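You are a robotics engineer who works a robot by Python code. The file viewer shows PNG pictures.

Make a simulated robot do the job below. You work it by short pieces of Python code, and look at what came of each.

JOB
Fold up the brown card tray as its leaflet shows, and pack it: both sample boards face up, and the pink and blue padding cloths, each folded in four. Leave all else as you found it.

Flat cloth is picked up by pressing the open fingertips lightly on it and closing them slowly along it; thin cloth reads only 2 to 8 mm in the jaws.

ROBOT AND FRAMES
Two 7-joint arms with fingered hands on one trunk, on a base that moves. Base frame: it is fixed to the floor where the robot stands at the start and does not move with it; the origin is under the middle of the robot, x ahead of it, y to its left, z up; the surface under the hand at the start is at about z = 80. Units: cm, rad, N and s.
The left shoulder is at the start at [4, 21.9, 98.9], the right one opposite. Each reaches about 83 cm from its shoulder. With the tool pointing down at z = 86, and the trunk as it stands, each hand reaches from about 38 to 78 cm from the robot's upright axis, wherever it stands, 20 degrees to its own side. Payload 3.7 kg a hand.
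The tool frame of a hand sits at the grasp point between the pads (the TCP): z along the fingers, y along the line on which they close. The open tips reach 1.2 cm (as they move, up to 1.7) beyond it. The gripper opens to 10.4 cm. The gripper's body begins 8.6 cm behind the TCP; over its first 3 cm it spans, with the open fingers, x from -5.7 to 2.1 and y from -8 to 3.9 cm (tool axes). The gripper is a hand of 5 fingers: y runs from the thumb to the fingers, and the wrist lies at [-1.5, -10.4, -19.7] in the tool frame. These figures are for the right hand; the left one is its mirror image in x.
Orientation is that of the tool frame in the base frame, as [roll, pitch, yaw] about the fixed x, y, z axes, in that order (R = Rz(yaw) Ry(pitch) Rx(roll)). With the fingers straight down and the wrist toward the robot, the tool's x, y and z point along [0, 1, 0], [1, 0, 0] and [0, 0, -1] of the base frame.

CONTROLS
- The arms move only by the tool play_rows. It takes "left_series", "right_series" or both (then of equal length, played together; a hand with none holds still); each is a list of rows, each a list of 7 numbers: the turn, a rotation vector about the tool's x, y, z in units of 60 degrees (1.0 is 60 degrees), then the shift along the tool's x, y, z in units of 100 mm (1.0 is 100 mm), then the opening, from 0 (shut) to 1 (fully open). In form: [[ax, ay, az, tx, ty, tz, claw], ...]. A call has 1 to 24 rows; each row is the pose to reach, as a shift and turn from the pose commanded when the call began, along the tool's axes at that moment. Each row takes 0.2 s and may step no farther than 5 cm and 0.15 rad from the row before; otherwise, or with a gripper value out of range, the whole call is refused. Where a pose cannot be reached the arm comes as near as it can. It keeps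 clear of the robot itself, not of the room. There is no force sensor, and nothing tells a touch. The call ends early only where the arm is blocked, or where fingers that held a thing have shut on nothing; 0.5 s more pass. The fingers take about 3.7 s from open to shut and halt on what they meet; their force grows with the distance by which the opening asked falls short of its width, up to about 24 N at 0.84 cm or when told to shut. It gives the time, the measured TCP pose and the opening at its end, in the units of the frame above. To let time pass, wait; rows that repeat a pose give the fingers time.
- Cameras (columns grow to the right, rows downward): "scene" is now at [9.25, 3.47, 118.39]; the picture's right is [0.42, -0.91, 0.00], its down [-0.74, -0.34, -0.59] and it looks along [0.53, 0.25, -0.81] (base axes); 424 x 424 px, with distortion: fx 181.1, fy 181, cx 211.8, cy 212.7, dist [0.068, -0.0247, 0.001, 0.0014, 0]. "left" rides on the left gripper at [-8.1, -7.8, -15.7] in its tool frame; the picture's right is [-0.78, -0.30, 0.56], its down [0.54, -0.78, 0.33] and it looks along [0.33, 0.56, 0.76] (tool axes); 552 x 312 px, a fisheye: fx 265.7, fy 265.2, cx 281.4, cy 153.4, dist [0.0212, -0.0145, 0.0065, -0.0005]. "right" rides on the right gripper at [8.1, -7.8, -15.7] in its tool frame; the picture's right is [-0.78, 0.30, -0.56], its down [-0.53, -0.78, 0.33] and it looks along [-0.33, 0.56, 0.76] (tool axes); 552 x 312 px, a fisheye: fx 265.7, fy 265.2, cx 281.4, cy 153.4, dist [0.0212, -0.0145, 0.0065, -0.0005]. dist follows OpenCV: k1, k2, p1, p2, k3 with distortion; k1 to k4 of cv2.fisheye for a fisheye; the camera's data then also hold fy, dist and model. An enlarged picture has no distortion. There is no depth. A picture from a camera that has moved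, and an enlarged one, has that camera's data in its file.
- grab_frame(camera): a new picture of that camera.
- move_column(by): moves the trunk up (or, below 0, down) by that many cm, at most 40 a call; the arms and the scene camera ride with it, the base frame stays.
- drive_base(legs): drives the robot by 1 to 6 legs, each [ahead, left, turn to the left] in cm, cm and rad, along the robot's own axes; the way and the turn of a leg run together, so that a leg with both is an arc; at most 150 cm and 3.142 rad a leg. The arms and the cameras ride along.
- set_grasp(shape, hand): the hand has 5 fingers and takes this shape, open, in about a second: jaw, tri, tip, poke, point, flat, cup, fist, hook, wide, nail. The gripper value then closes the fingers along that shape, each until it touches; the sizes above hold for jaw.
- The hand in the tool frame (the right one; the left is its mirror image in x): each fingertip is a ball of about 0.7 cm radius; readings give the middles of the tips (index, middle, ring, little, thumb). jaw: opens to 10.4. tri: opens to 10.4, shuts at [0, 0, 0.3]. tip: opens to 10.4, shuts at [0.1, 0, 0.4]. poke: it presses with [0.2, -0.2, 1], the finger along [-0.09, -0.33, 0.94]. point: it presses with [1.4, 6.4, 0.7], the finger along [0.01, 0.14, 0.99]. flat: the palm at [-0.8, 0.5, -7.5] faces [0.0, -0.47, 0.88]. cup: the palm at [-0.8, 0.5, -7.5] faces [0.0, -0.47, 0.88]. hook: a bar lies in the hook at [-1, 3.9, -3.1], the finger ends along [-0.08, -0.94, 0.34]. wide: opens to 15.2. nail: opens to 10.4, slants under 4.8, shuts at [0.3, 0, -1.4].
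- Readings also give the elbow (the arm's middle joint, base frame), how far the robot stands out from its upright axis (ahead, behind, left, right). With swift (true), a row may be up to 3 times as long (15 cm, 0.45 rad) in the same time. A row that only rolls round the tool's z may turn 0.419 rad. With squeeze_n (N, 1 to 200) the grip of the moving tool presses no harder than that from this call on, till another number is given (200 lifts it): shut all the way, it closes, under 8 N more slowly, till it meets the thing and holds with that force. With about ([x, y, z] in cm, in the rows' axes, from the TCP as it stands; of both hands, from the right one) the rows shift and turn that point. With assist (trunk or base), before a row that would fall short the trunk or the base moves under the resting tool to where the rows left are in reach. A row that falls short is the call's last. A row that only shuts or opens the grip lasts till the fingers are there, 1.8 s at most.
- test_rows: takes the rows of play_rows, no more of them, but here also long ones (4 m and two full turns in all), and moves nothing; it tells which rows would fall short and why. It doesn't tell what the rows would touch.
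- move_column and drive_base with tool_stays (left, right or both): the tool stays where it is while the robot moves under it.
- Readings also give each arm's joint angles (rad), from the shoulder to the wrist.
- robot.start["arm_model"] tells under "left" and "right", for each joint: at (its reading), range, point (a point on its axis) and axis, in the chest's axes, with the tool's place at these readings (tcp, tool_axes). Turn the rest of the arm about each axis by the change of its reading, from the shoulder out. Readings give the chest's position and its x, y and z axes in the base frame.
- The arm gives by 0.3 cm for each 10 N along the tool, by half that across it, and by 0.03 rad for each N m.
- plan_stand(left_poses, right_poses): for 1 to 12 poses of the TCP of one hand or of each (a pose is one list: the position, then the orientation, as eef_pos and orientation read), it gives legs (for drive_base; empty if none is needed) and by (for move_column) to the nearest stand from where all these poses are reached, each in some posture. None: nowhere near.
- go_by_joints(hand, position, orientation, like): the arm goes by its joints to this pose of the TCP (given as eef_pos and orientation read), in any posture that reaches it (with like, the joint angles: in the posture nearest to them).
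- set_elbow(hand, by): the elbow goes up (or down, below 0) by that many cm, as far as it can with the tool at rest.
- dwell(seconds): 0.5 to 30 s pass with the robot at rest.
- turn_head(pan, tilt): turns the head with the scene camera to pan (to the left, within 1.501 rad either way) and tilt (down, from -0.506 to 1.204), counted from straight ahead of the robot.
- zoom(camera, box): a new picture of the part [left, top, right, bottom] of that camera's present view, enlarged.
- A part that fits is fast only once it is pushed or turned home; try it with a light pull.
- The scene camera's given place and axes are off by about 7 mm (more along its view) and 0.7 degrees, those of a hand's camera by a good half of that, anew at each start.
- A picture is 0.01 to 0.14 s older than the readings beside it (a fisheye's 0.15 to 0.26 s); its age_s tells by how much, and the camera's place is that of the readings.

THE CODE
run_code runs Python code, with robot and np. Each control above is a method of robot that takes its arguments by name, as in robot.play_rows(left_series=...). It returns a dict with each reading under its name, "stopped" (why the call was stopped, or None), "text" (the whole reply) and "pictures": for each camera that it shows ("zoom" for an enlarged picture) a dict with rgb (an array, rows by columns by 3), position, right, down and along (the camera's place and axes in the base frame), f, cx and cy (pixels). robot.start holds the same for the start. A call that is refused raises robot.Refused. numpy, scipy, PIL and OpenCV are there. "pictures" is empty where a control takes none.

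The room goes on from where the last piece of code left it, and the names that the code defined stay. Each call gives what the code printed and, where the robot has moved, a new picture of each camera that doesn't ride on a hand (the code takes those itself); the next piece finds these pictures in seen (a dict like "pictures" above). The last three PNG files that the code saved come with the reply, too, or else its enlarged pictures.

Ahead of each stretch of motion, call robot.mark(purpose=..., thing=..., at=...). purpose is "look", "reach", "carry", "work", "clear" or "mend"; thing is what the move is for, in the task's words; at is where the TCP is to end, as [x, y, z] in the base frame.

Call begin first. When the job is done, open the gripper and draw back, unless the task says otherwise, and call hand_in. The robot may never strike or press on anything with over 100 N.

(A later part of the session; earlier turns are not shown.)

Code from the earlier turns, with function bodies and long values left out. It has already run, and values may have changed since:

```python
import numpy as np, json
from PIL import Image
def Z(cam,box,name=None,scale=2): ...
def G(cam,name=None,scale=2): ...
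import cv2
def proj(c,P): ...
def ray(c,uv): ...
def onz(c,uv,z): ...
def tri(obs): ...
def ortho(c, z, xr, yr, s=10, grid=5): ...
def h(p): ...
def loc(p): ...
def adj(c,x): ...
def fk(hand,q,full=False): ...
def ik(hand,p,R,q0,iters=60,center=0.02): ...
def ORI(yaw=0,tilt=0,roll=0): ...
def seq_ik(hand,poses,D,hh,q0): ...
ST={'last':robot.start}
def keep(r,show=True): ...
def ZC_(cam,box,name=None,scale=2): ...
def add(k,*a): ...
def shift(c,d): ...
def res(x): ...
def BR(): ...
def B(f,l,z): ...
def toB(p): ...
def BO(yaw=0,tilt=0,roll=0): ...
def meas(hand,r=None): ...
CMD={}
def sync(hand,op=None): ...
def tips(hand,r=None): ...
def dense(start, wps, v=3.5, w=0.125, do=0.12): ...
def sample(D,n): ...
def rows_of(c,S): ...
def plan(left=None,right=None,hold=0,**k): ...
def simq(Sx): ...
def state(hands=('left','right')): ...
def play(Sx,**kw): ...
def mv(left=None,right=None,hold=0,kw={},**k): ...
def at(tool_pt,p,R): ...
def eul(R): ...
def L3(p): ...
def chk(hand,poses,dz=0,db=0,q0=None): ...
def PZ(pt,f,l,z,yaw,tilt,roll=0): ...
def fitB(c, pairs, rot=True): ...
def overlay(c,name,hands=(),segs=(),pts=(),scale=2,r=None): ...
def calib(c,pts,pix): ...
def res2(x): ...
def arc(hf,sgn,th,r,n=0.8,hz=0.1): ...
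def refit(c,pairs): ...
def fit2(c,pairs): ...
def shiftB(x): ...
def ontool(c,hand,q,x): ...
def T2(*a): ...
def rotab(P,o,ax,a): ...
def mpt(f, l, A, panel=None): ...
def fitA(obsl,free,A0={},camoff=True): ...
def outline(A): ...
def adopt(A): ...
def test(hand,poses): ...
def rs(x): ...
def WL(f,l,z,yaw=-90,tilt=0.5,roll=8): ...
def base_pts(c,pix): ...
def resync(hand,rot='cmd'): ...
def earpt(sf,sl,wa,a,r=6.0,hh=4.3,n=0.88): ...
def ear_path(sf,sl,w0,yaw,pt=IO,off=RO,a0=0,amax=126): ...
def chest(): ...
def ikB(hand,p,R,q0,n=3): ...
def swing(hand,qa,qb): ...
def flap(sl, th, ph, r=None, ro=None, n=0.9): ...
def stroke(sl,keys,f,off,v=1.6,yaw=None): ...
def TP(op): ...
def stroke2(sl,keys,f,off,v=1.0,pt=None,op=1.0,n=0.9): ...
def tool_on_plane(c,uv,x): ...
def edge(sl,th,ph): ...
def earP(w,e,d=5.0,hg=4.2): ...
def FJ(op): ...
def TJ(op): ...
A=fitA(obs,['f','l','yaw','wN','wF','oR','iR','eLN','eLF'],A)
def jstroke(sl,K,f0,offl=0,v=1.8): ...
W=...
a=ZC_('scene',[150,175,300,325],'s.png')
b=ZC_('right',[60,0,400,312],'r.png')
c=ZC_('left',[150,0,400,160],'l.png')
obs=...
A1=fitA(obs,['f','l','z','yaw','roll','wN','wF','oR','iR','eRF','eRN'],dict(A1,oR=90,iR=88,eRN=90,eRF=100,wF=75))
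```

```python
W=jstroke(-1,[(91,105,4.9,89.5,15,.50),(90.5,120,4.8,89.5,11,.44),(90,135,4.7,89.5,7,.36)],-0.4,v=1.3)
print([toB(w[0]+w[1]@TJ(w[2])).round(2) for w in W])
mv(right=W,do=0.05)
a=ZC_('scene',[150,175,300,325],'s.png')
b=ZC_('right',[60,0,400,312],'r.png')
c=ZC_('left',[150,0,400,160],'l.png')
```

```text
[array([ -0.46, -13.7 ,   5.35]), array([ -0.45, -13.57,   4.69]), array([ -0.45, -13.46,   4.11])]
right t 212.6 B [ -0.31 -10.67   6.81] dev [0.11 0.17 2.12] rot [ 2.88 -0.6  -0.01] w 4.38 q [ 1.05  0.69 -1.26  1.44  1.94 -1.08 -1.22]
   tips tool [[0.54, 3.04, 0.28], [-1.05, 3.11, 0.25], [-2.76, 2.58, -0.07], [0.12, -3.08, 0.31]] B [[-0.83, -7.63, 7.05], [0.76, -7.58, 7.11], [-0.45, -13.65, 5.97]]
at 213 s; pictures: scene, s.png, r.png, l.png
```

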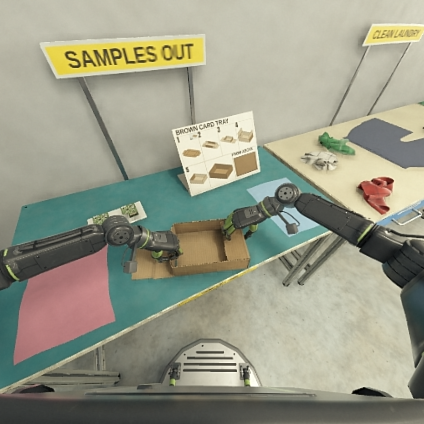

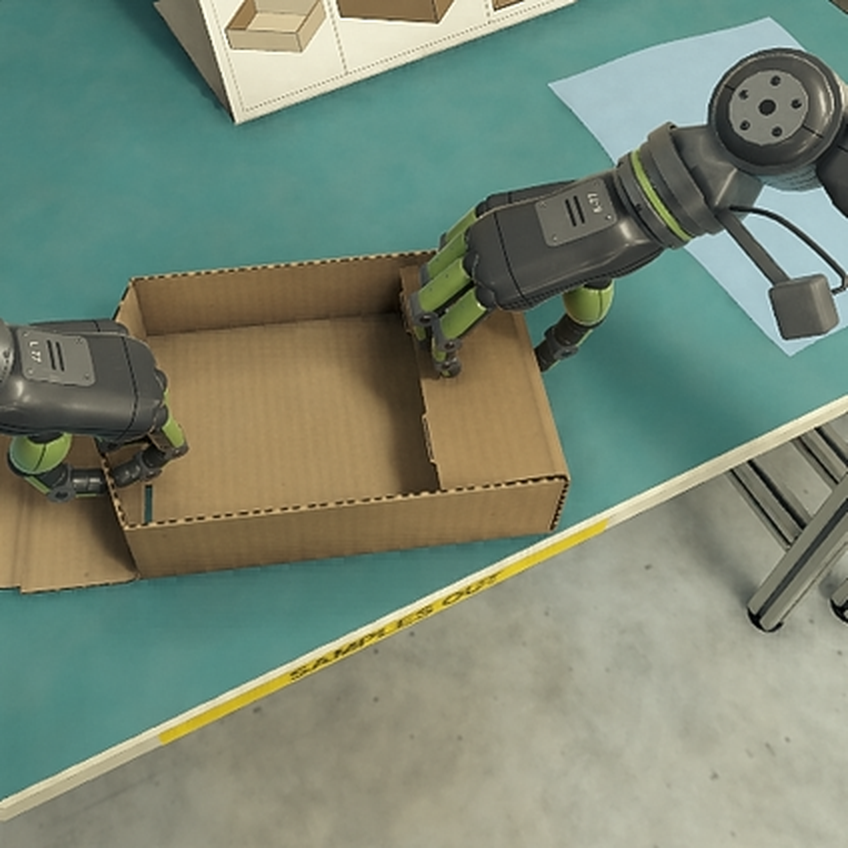

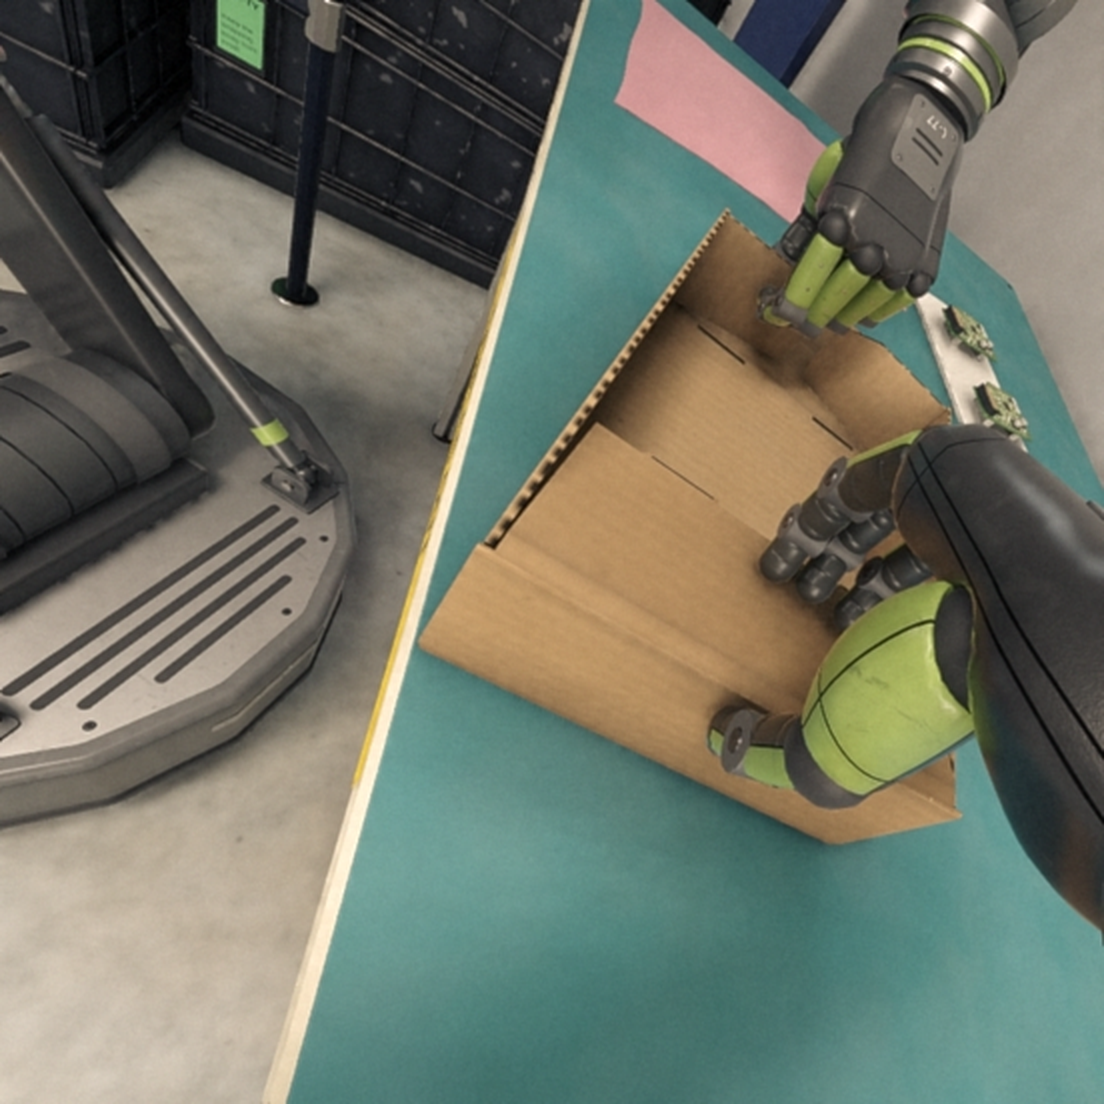

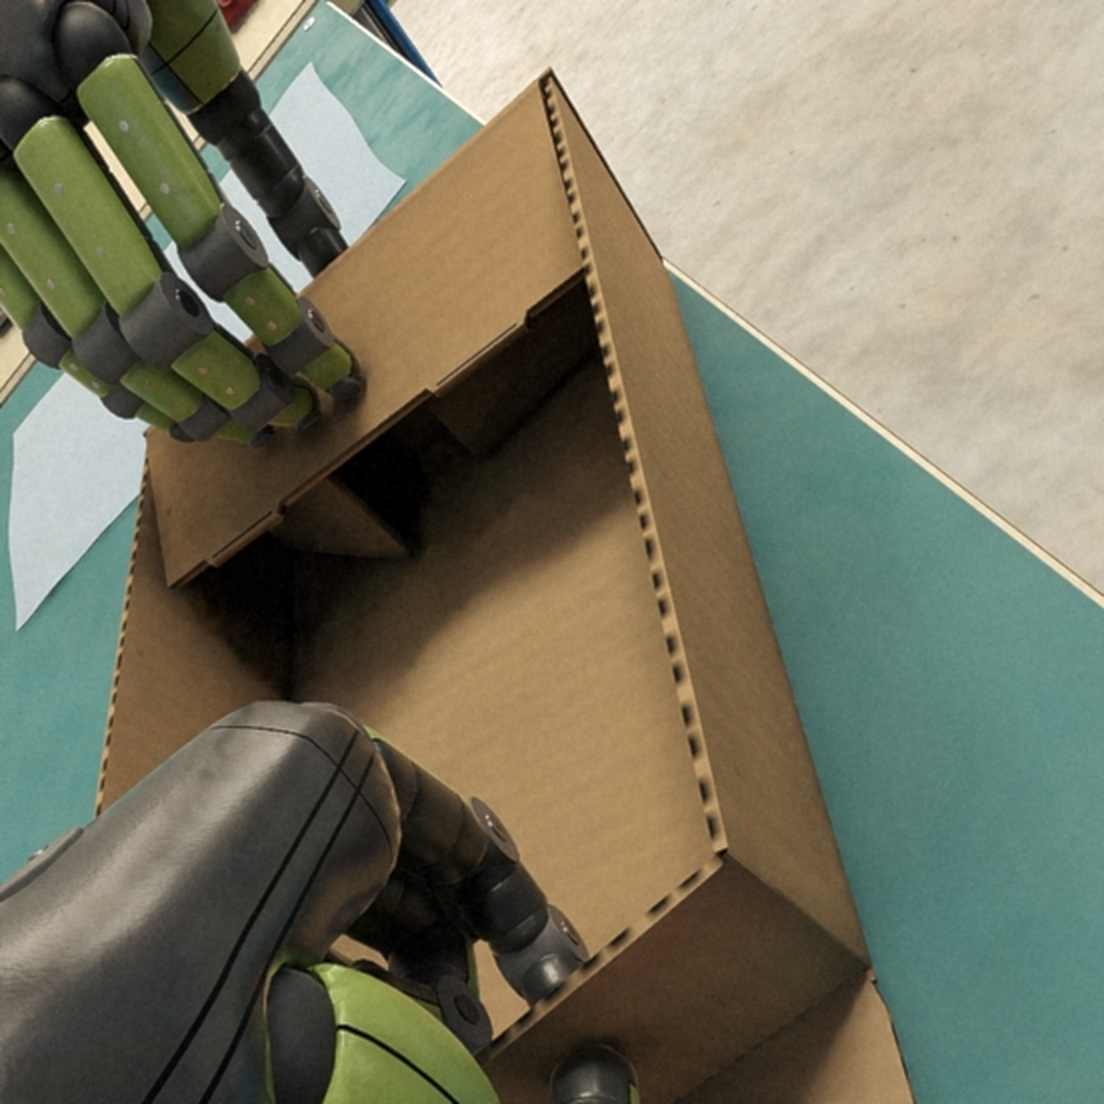

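```python
obs=[((-15.65,12.55,'wall'),a,(125,527)),((15.65,12.55,'wall'),a,(133,279)),((8.3,-26.83,'end'),a,(401,267)),((-9.05,-19.69,'end'),a,(568,478)),((-9.05,-12.81,'end'),a,(556,529)),((9,12.55,'base'),a,(146,336)),
((-15.65,12.55,'wall'),b,(726,210)),((-8.3,-26.83,'end'),b,(597,424)),((-9.05,-12.81,'end'),b,(419,645)),((9.05,-12.81,'end'),b,(832,845)),((-9.05,-19.69,'end'),b,(478,545)),((9.05,-19.69,'end'),b,(961,817)),
((-15.65,12.55,'wall'),c,(723,853)),((-9,12.55,'base'),c,(866,968)),((8.3,-26.83,'end'),c,(168,586)),((-9.05,-19.69,'end'),c,(551,68)),((9.25,-20.55,'ear'),c,(408,558)),((-9.25,-20.55,'ear'),c,(478,455))]
A1=fitA(obs,['f','l','z','yaw','wN','wF','oR','iR','eRF','eRN'],dict(A1,roll=0,z=0,oR=90,iR=100,eRN=100,eRF=125,wF=88))
print([toB(mpt(*m,A1,'ear')).round(2) for m in [(15.05,-18.45),(13.9,-20.95)]],[toB(mpt(0,-L_,A1,'end')).round(2) for L_ in (19.69,20.36,26.83)])
robot.mark(purpose='mend',thing='far right ear under the inner wall',at=[float(x) for x in meas('right')[0]])
W=[(*PZ(FJ(.47),-0.4,-7.5,6.9,89.5,13),.47,1.2),(*PZ(FJ(.52),-0.4,-7.45,7.7,89.5,17),.52,0.8)]
mv(right=W,do=0.06)
a=ZC_('scene',[150,175,300,325],'s.png')
b=ZC_('right',[60,0,400,312],'r.png')
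c=ZC_('left',[150,0,400,160],'l.png')
```

```text
{'wN': 90.31, 'wF': 91.96, 'oR': 91.6, 'iR': 102.24, 'eRN': 110.61, 'eRF': 127.71, 'eLN': 78.0, 'eLF': 63.0, 'f': 0.13, 'l': -0.04, 'yaw': -0.1, 'z': -0.35, 'roll': 0.0} rms 1.55 off [[-0.05, -0.04, 0.01], [-0.06, -0.03, 0.12], [0.15, 0.09, -0.14]]
[array([ 4.24, -8.98,  5.7 ]), array([ 2.3 , -7.45,  4.48])] [array([  0.1 , -12.64,   6.7 ]), array([  0.11, -12.12,   7.1 ]), array([ 0.12, -5.83,  5.55])]
right t 213.8 B [ -0.46 -10.75   7.2 ] dev [-0.03  0.07  0.13] rot [0.11 0.11 0.2 ] w 5.54 q [ 0.98  0.71 -1.19  1.41  2.06 -1.11 -1.33]
   tips tool [[0.63, 3.38, 0.39], [-1.1, 3.63, 0.46], [-2.82, 3.53, 0.06], [-0.05, -3.57, 0.24]] B [[-1.07, -7.4, 7.82], [0.66, -7.15, 7.83], [-0.43, -14.09, 5.92]]
at 214 s; pictures: scene, s.png, r.png, l.png
```

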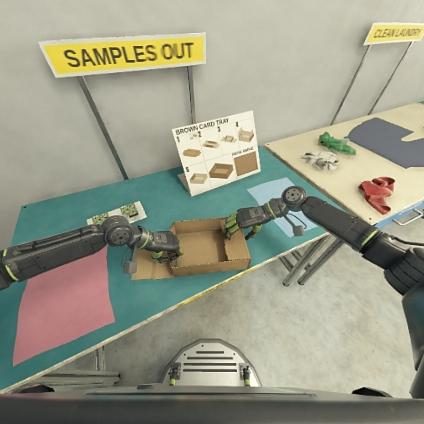

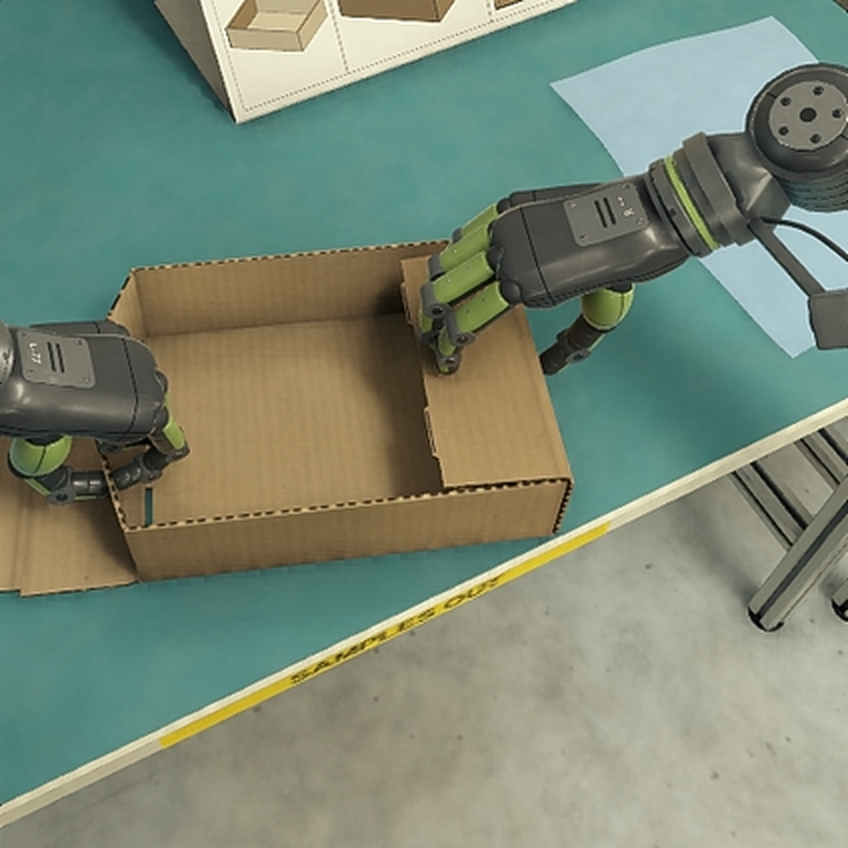

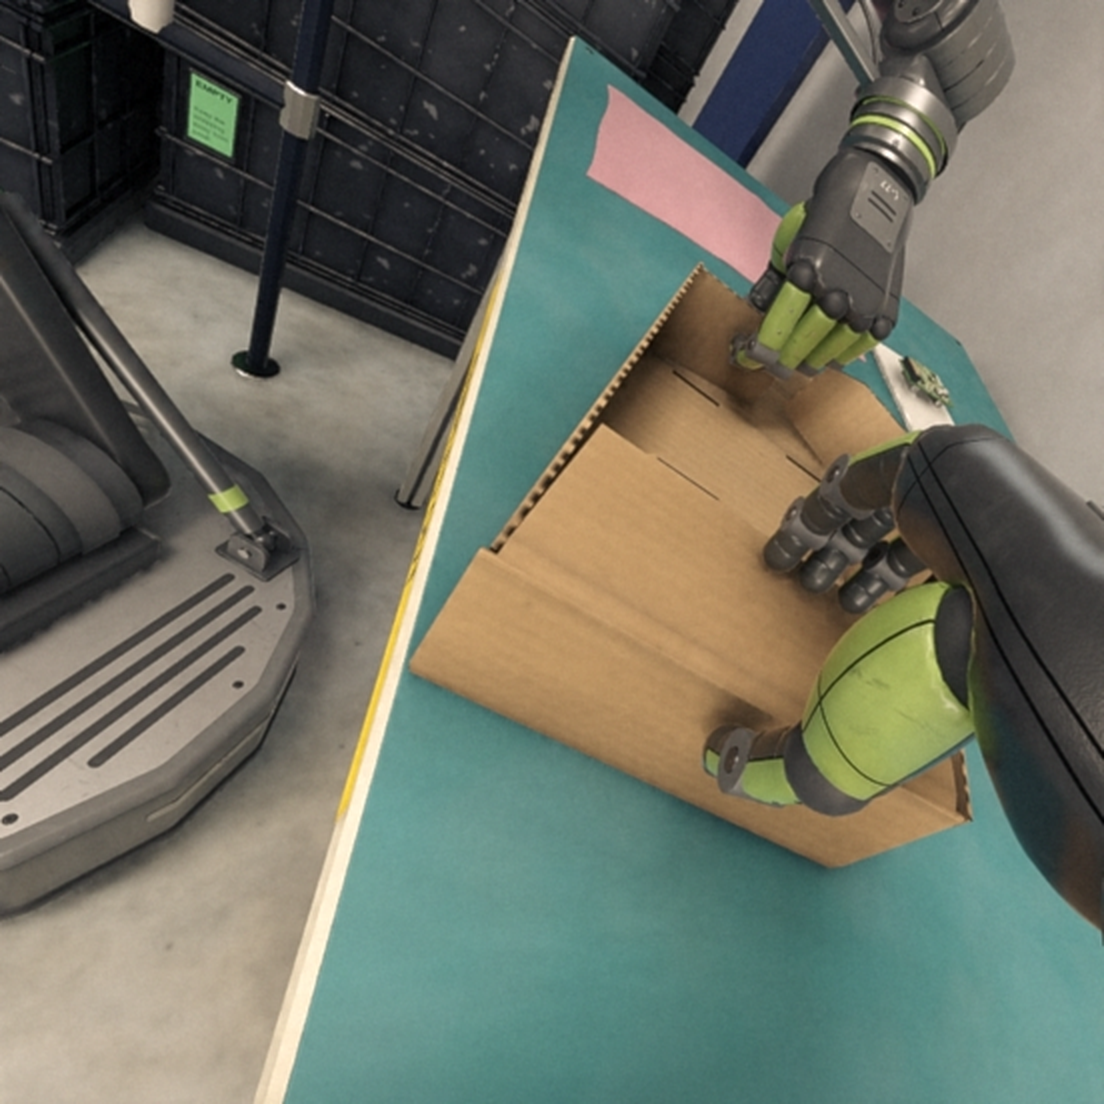

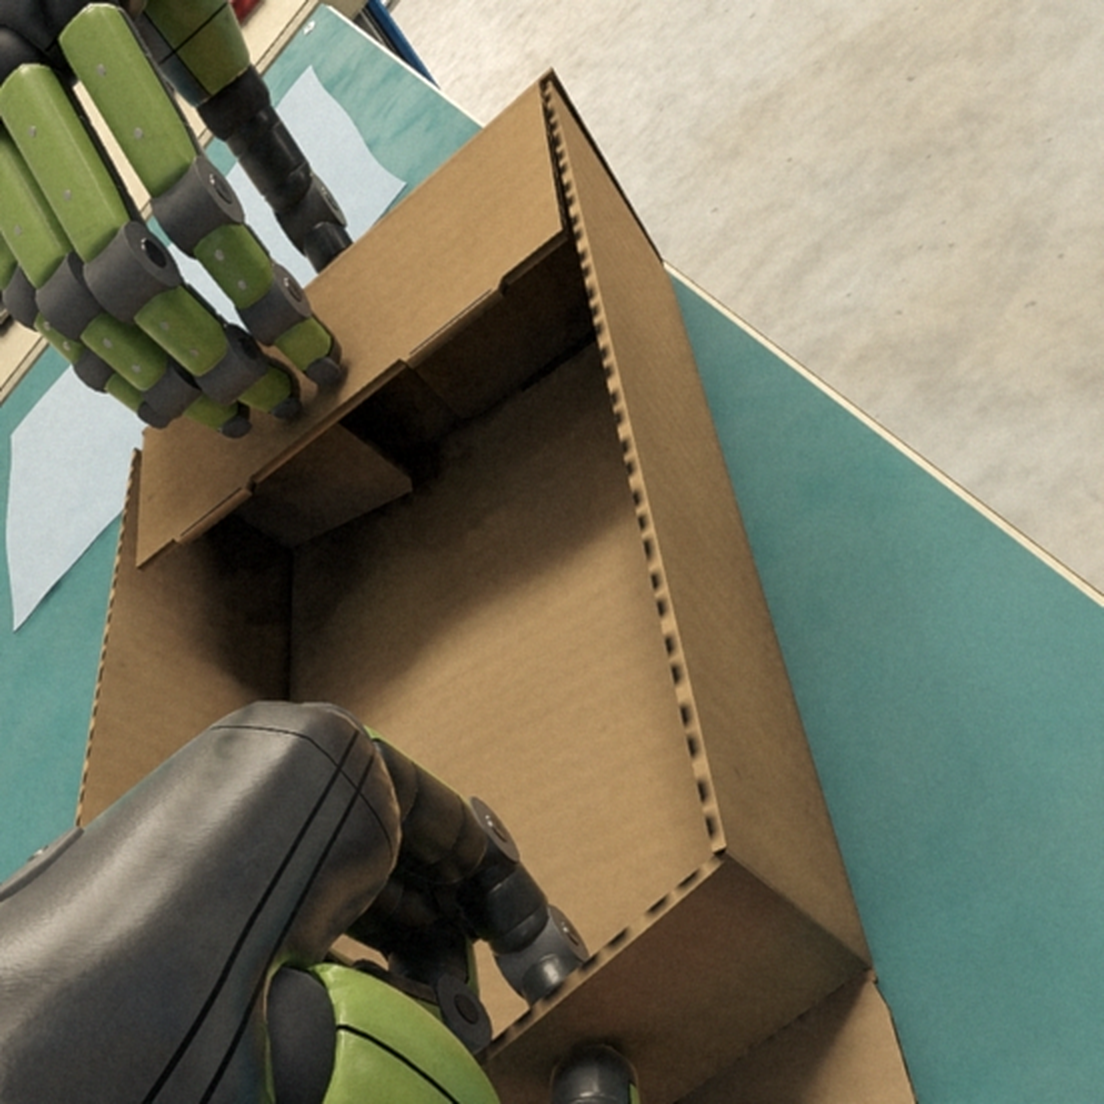

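```python
obs=[((-15.65,12.55,'wall'),a,(125,528)),((15.65,12.55,'wall'),a,(133,269)),((8.3,-26.83,'end'),a,(401,260)),((-9.05,-19.69,'end'),a,(573,480)),((-9.05,-12.81,'end'),a,(559,534)),((9,12.55,'base'),a,(146,337)),
((-15.65,12.55,'wall'),b,(700,263)),((-8.3,-26.83,'end'),b,(602,424)),((-9.05,-12.81,'end'),b,(411,667)),((9.05,-12.81,'end'),b,(835,867)),((-9.05,-19.69,'end'),b,(482,549)),((9.05,-19.69,'end'),b,(971,821)),
((-15.65,12.55,'wall'),c,(723,853)),((-9,12.55,'base'),c,(867,969)),((8.3,-26.83,'end'),c,(138,568)),((-8.3,-26.83,'end'),c,(563,236)),((-9.05,-19.69,'end'),c,(552,69)),((9.25,-20.55,'ear'),c,(411,492)),((-9.25,-20.55,'ear'),c,(466,421)),((15.65,-12.55,'wall'),c,(136,449)),((9,-12.55,'base'),c,(292,548))]
A1=fitA(obs,['f','l','z','yaw','wN','wF','oR','iR','eRF','eRN'],dict(A1))
print([toB(mpt(*m,A1,'ear')).round(2) for m in [(15.05,-18.45),(13.9,-20.95)]],[toB(mpt(0,-L_,A1,'end')).round(2) for L_ in (19.69,20.36,26.83)])
im=np.clip((c['rgb']/255.)**0.5*255,0,255).astype(np.uint8); Image.fromarray(cv2.resize(im[60:340,40:330],None,fx=3.5,fy=3.5,interpolation=cv2.INTER_CUBIC)).save('l.png')
```

```text
{'wN': 90.6, 'wF': 84.88, 'oR': 91.29, 'iR': 94.99, 'eRN': 94.97, 'eRF': 112.66, 'eLN': 78.0, 'eLF': 63.0, 'f': 0.13, 'l': -0.05, 'yaw': -0.36, 'z': -0.21, 'roll': 0.0} rms 1.57 off [[-0.11, -0.04, 0.04], [0.0, -0.03, 0.16], [0.11, 0.08, -0.32]]
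[array([  4.18, -10.36,   6.46]), array([ 1.79, -9.38,  5.52])] [array([  0.05, -12.7 ,   6.83]), array([  0.06, -12.2 ,   7.27]), array([ 0.1 , -5.77,  6.56])]
at 214 s; pictures: l.png
```

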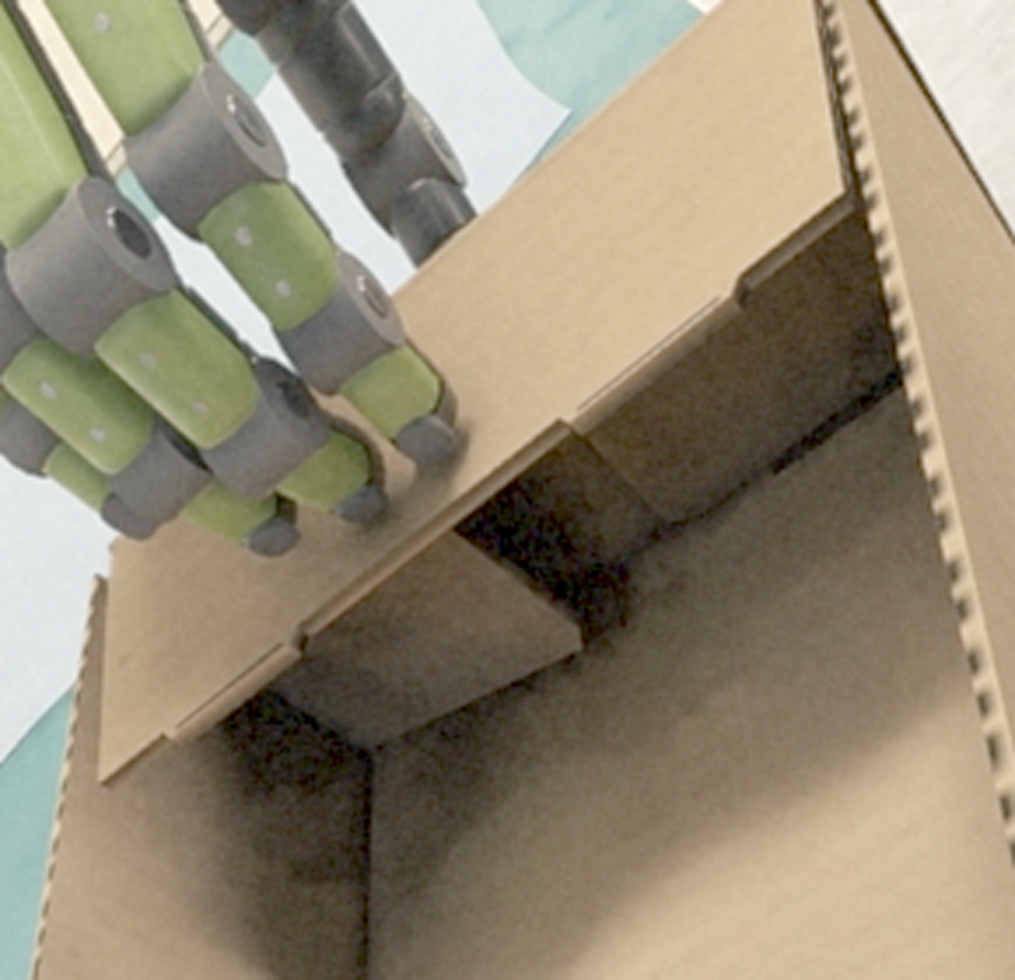

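```python
W=[(*PZ(FJ(.65),-0.4,-7.3,7.6,89.5,32),.65,1.2),(*PZ(FJ(.65),-0.4,-8.3,7.4,89.5,32),.65,0.5)]
Sx=plan(right=W,do=0.05); simq(Sx)
robot.mark(purpose='mend',thing='far right ear under the inner wall',at=[float(x) for x in W[-1][0]])
play(Sx); state(('right',))
a=ZC_('scene',[150,175,300,325],'s.png')
b=ZC_('right',[60,0,400,312],'r.png')
c=ZC_('left',[150,0,400,160],'l.png')
def bright(c,box=(40,60,330,340),name='l.png',s=3.5,g=0.5):
    im=np.clip((c['rgb']/255.)**g*255,0,255).astype(np.uint8); Image.fromarray(cv2.resize(im[box[1]:box[3],box[0]:box[2]],None,fx=s,fy=s,interpolation=cv2.INTER_CUBIC)).save(name)
bright(c,(0,0,552,552),s=2,g=0.6)
```

```text
right 5 min margin 0.66 at 4 [ 0.72  0.61 -0.82  1.19  2.11 -1.32 -1.58]
right t 215.3 B [ -0.46 -11.84   5.69] dev [-0.02  0.12  0.13] rot [ 0.18 -0.12  0.55] w 6.81 q [ 0.84  0.67 -1.06  1.19  2.3  -1.23 -1.66]
   tips tool [[0.62, 4.22, 0.45], [-1.09, 4.32, 0.35], [-2.8, 4.11, -0.06], [0.01, -4.23, 0.25]] B [[-1.08, -8.03, 7.56], [0.63, -8.0, 7.7], [-0.46, -15.29, 3.23]]
at 215 s; pictures: scene, s.png, r.png, l.png
```

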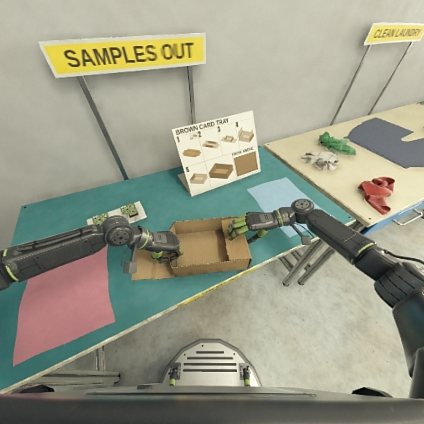

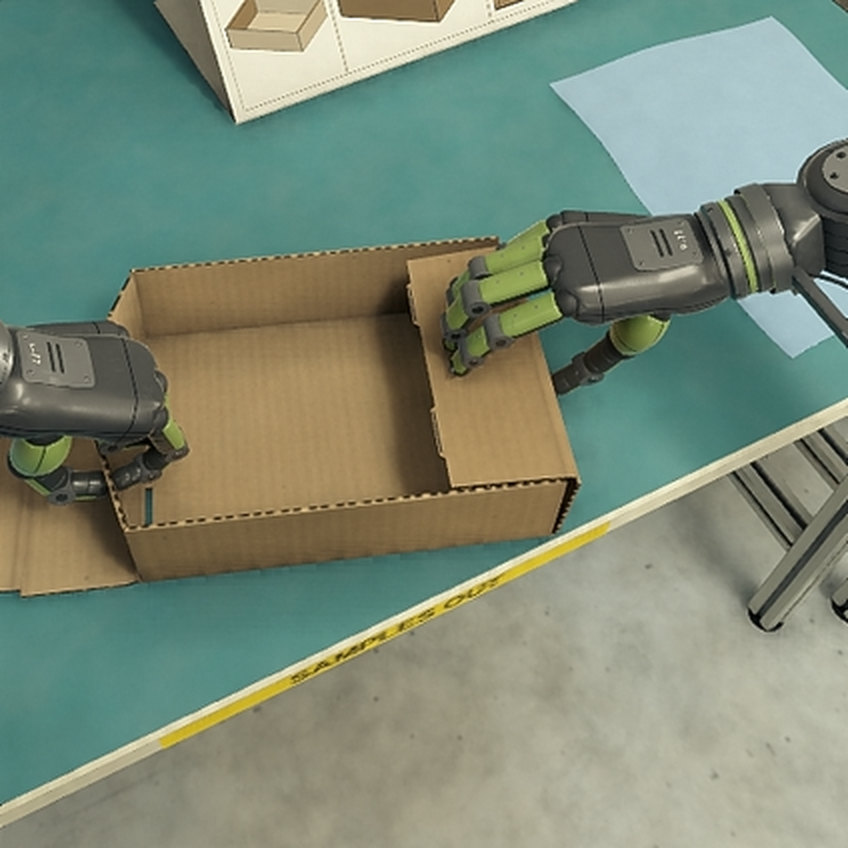

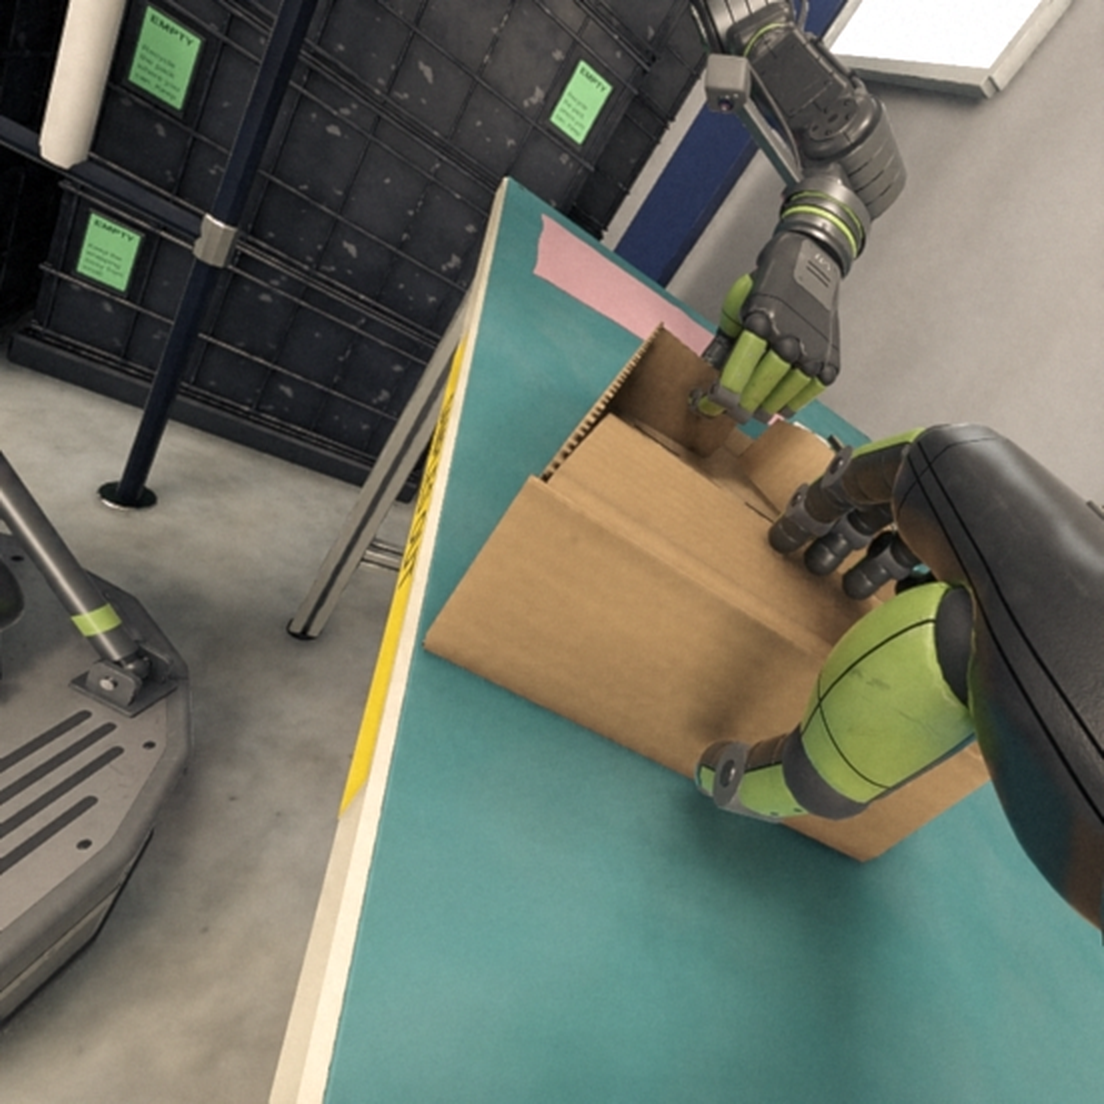

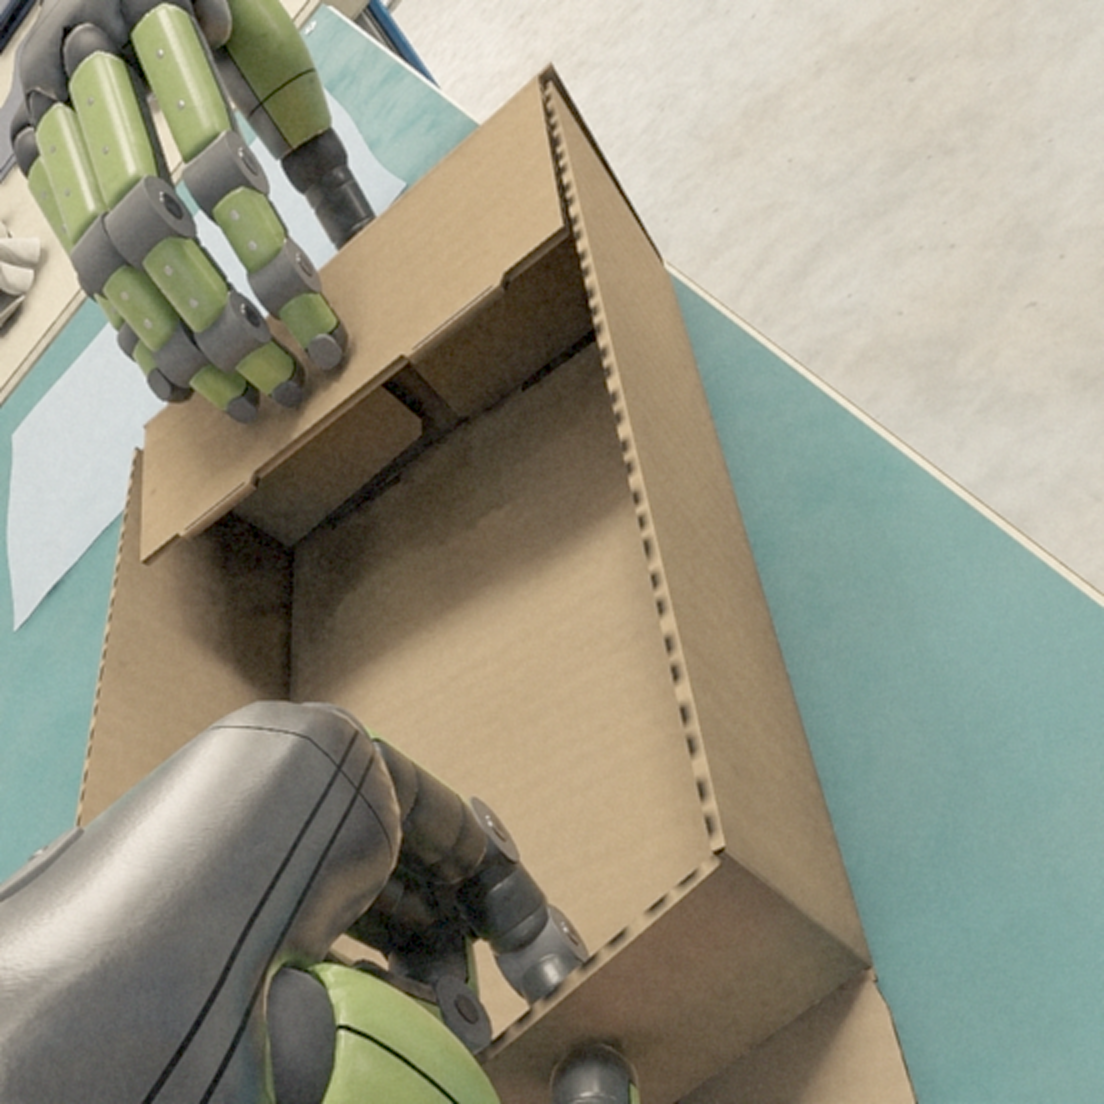

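```python
def pinchpose(sl,f0,fl,fz,tl_,tz,yaw):
    # fingertips at (fl,fz), thumb at (tl_,tz) -> pose and opening
    d=np.hypot(fl-tl_,fz-tz); op=max(0,(d-1.5)/10.4); tilt=np.degrees(np.arctan2(fz-tz,abs(fl-tl_)))
    return (*PZ(FJ(op),f0,fl,fz,yaw,tilt+np.degrees(0.13/d)),op),tilt
def guarded(hand,Ws,lim=0.9,**k):
    for W in Ws:
        if not play(plan(**{hand:W},**k)): return False
        p,R=meas(hand); dv=BR().T@(p-CMD[hand][0]); print('dev',dv.round(2),'w',ST['last'][hand+'_width'],'tips',np.round([toB(t) for t in tips(hand)[[0,1,4]]],2).tolist())
        if np.linalg.norm(dv)>lim: return False
    return True
Wall=[]
for th,ph,r_,tl_,tz in [(88,112,4.6,-14.6,3.3),(88,125,4.6,-14.1,3.2),(88,138,4.6,-13.9,3.1),(89,150,4.5,-13.75,3.0),(89,162,4.4,-13.6,3.0)]:
    l,z=flap(-1,th,ph,r_); w,tl=pinchpose(-1,-0.4,l-0.25,z-0.3,tl_,tz,89.5); Wall.append((*w,1.0)); print(ph,np.round([l,z,tl,w[2]],2))
robot.mark(purpose='work',thing='right inner wall of the tray',at=[float(x) for x in Wall[-1][0]])
guarded('right',[Wall[:2],Wall[2:]],do=0.05)
a=ZC_('scene',[150,175,300,325],'s.png')
b=ZC_('right',[60,0,400,312],'r.png')
c=ZC_('left',[150,0,400,160]); bright(c,(0,0,552,552),s=2,g=0.6)
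```

```text
112 [-7.88  6.71 25.69  0.55]
125 [-8.13  5.63 20.37  0.44]
138 [-8.6   4.63 13.64  0.36]
150 [-9.21  3.84  7.23  0.27]
162 [-10.     3.3    0.08   0.18]
dev [-0.02 -0.09  0.11] w 4.76 tips [[-1.01, -8.25, 5.56], [0.66, -8.23, 5.58], [-0.5, -14.02, 3.37]]
dev [-0.03  0.04  0.25] w 3.36 tips [[-0.99, -9.44, 3.28], [0.74, -9.34, 3.22], [-0.43, -13.97, 3.22]]
at 220 s; pictures: scene, s.png, r.png, l.png
```

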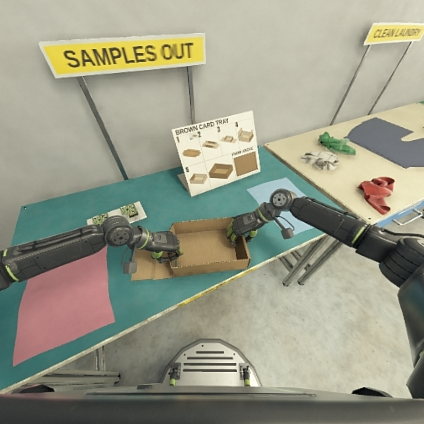

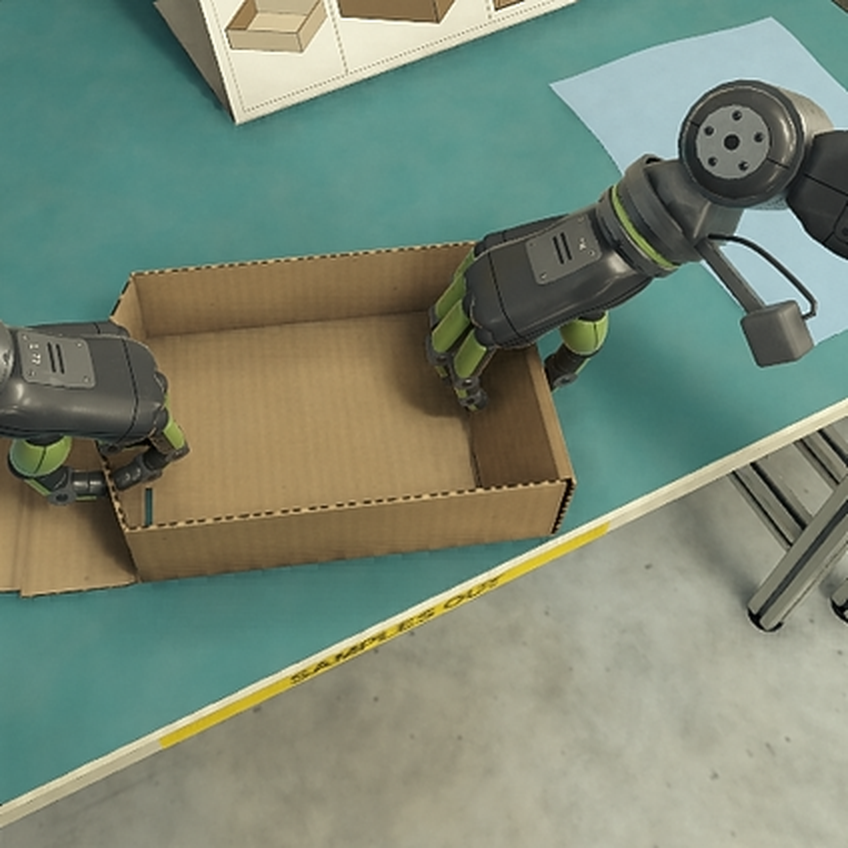

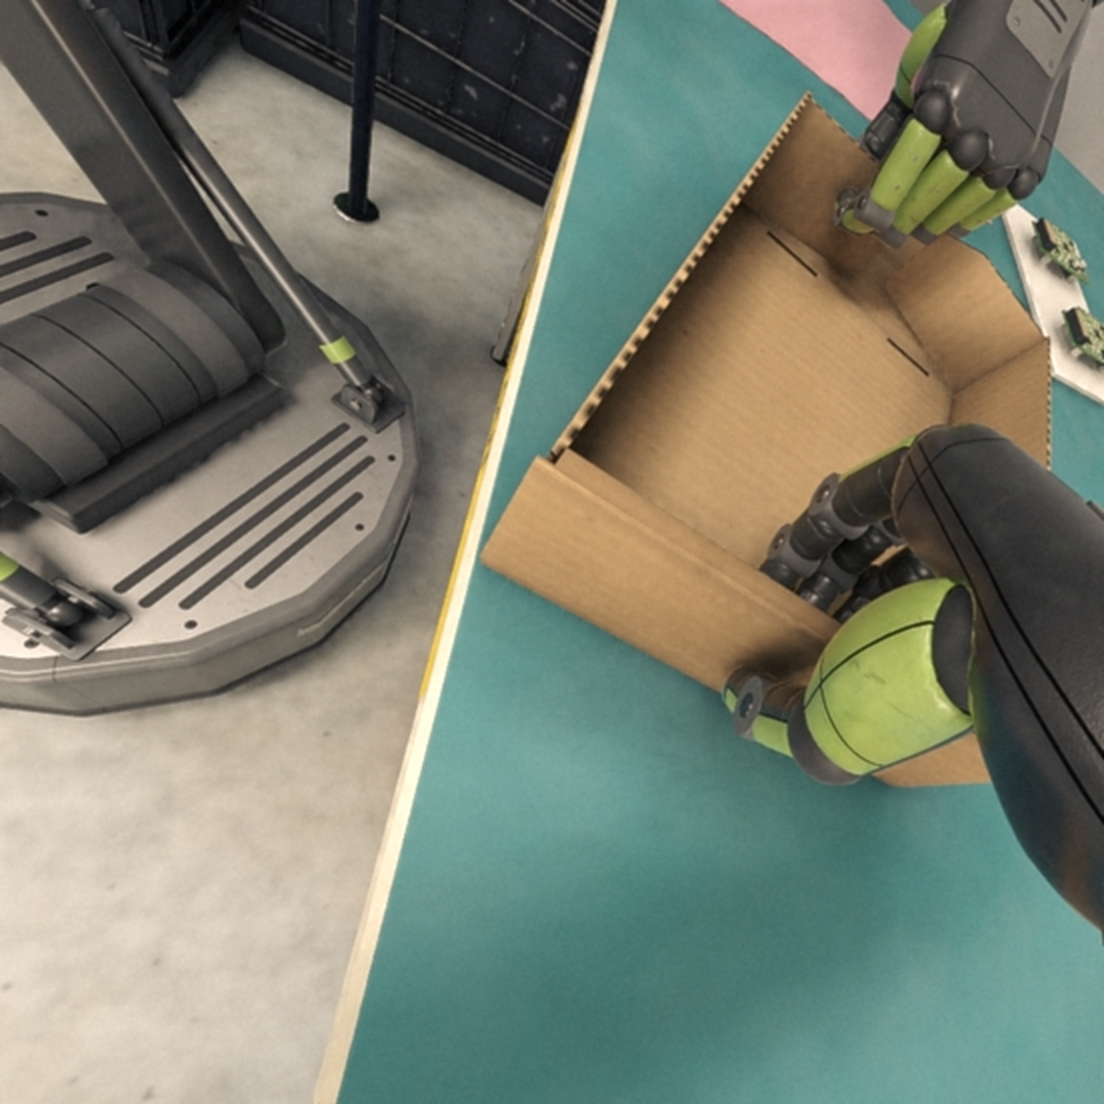

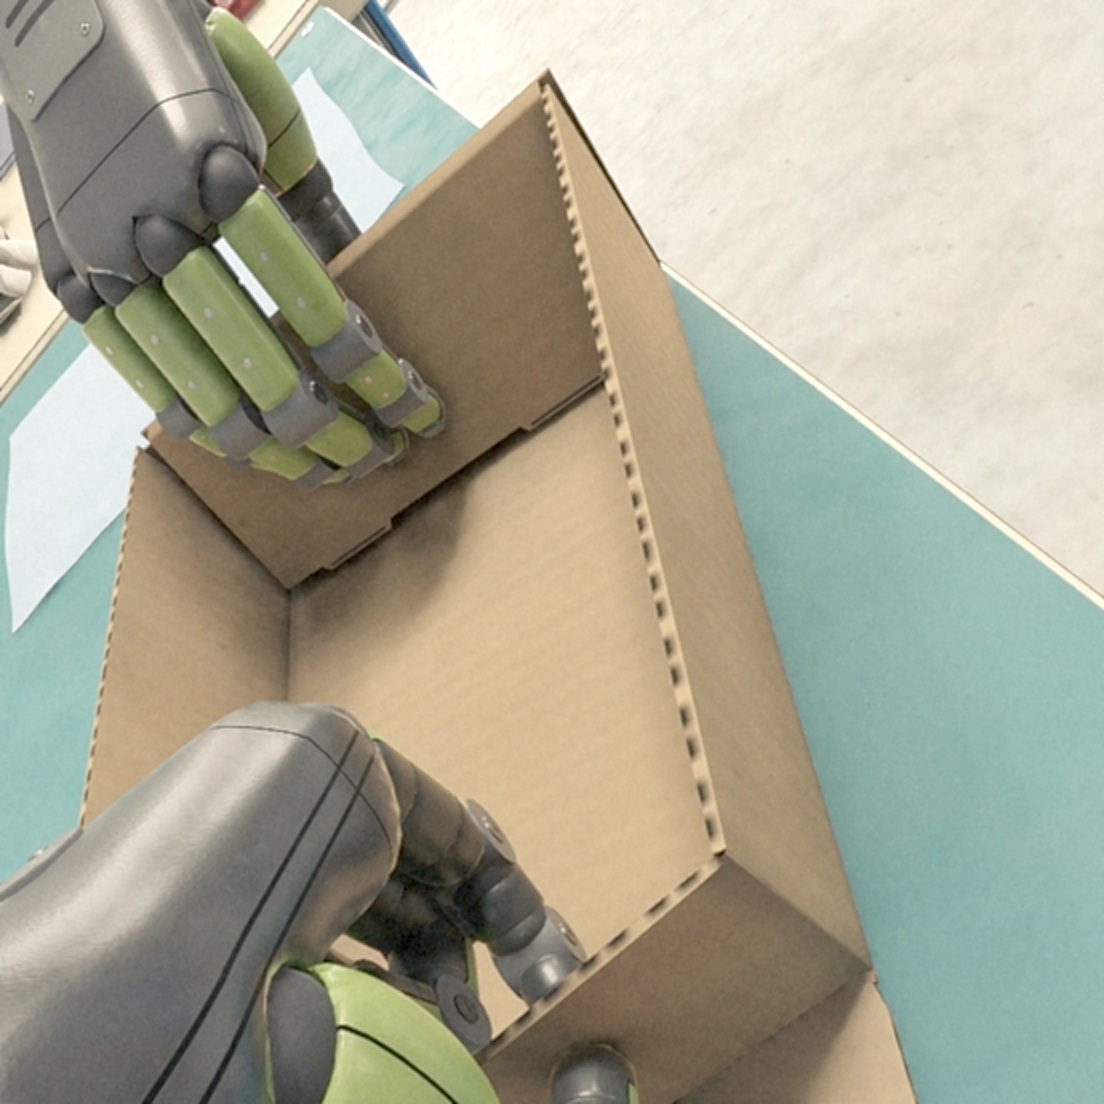

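```python
state(('right',))
W=[(*PZ(np.array([0,0,.3]),-0.4,-12.2,2.8,89.5,-2),0.08,0.4),(*PZ(np.array([0,0,.3]),-0.4,-12.55,2.7,89.5,-2),0.0,0.3)]
mv(right=W,do=0.05,hold=3)
a=ZC_('scene',[220,200,280,280],'s.png')
b=ZC_('right',[60,0,400,312],'r.png')
c=ZC_('left',[200,20,300,110]); bright(c,(0,0,552,552),s=2,g=0.6)
```

```text
right t 218.8 B [ -0.44 -11.85   3.57] dev [-0.03  0.04  0.25] rot [-0.03  0.    0.03] w 3.36 q [ 1.06  0.67 -1.34  1.43  1.83 -1.07 -1.16]
   tips tool [[0.57, 2.39, 0.38], [-1.16, 2.5, 0.45], [-2.81, 2.58, 0.03], [-0.03, -2.13, 0.27]] B [[-0.99, -9.44, 3.28], [0.74, -9.34, 3.22], [-0.43, -13.97, 3.22]]
right t 221.4 B [ -0.35 -12.29   3.43] dev [0.05 0.25 0.43] rot [ 0.48 -0.23  0.37] w 2.0 q [ 1.09  0.66 -1.37  1.44  1.76 -1.09 -1.11]
   tips tool [[0.6, 1.68, 0.36], [-1.15, 1.75, 0.35], [-2.85, 1.71, -0.08], [0.06, -1.39, 0.19]] B [[-0.94, -10.62, 3.02], [0.81, -10.55, 3.04], [-0.41, -13.68, 3.28]]
at 221 s; pictures: scene, s.png, r.png, l.png
```

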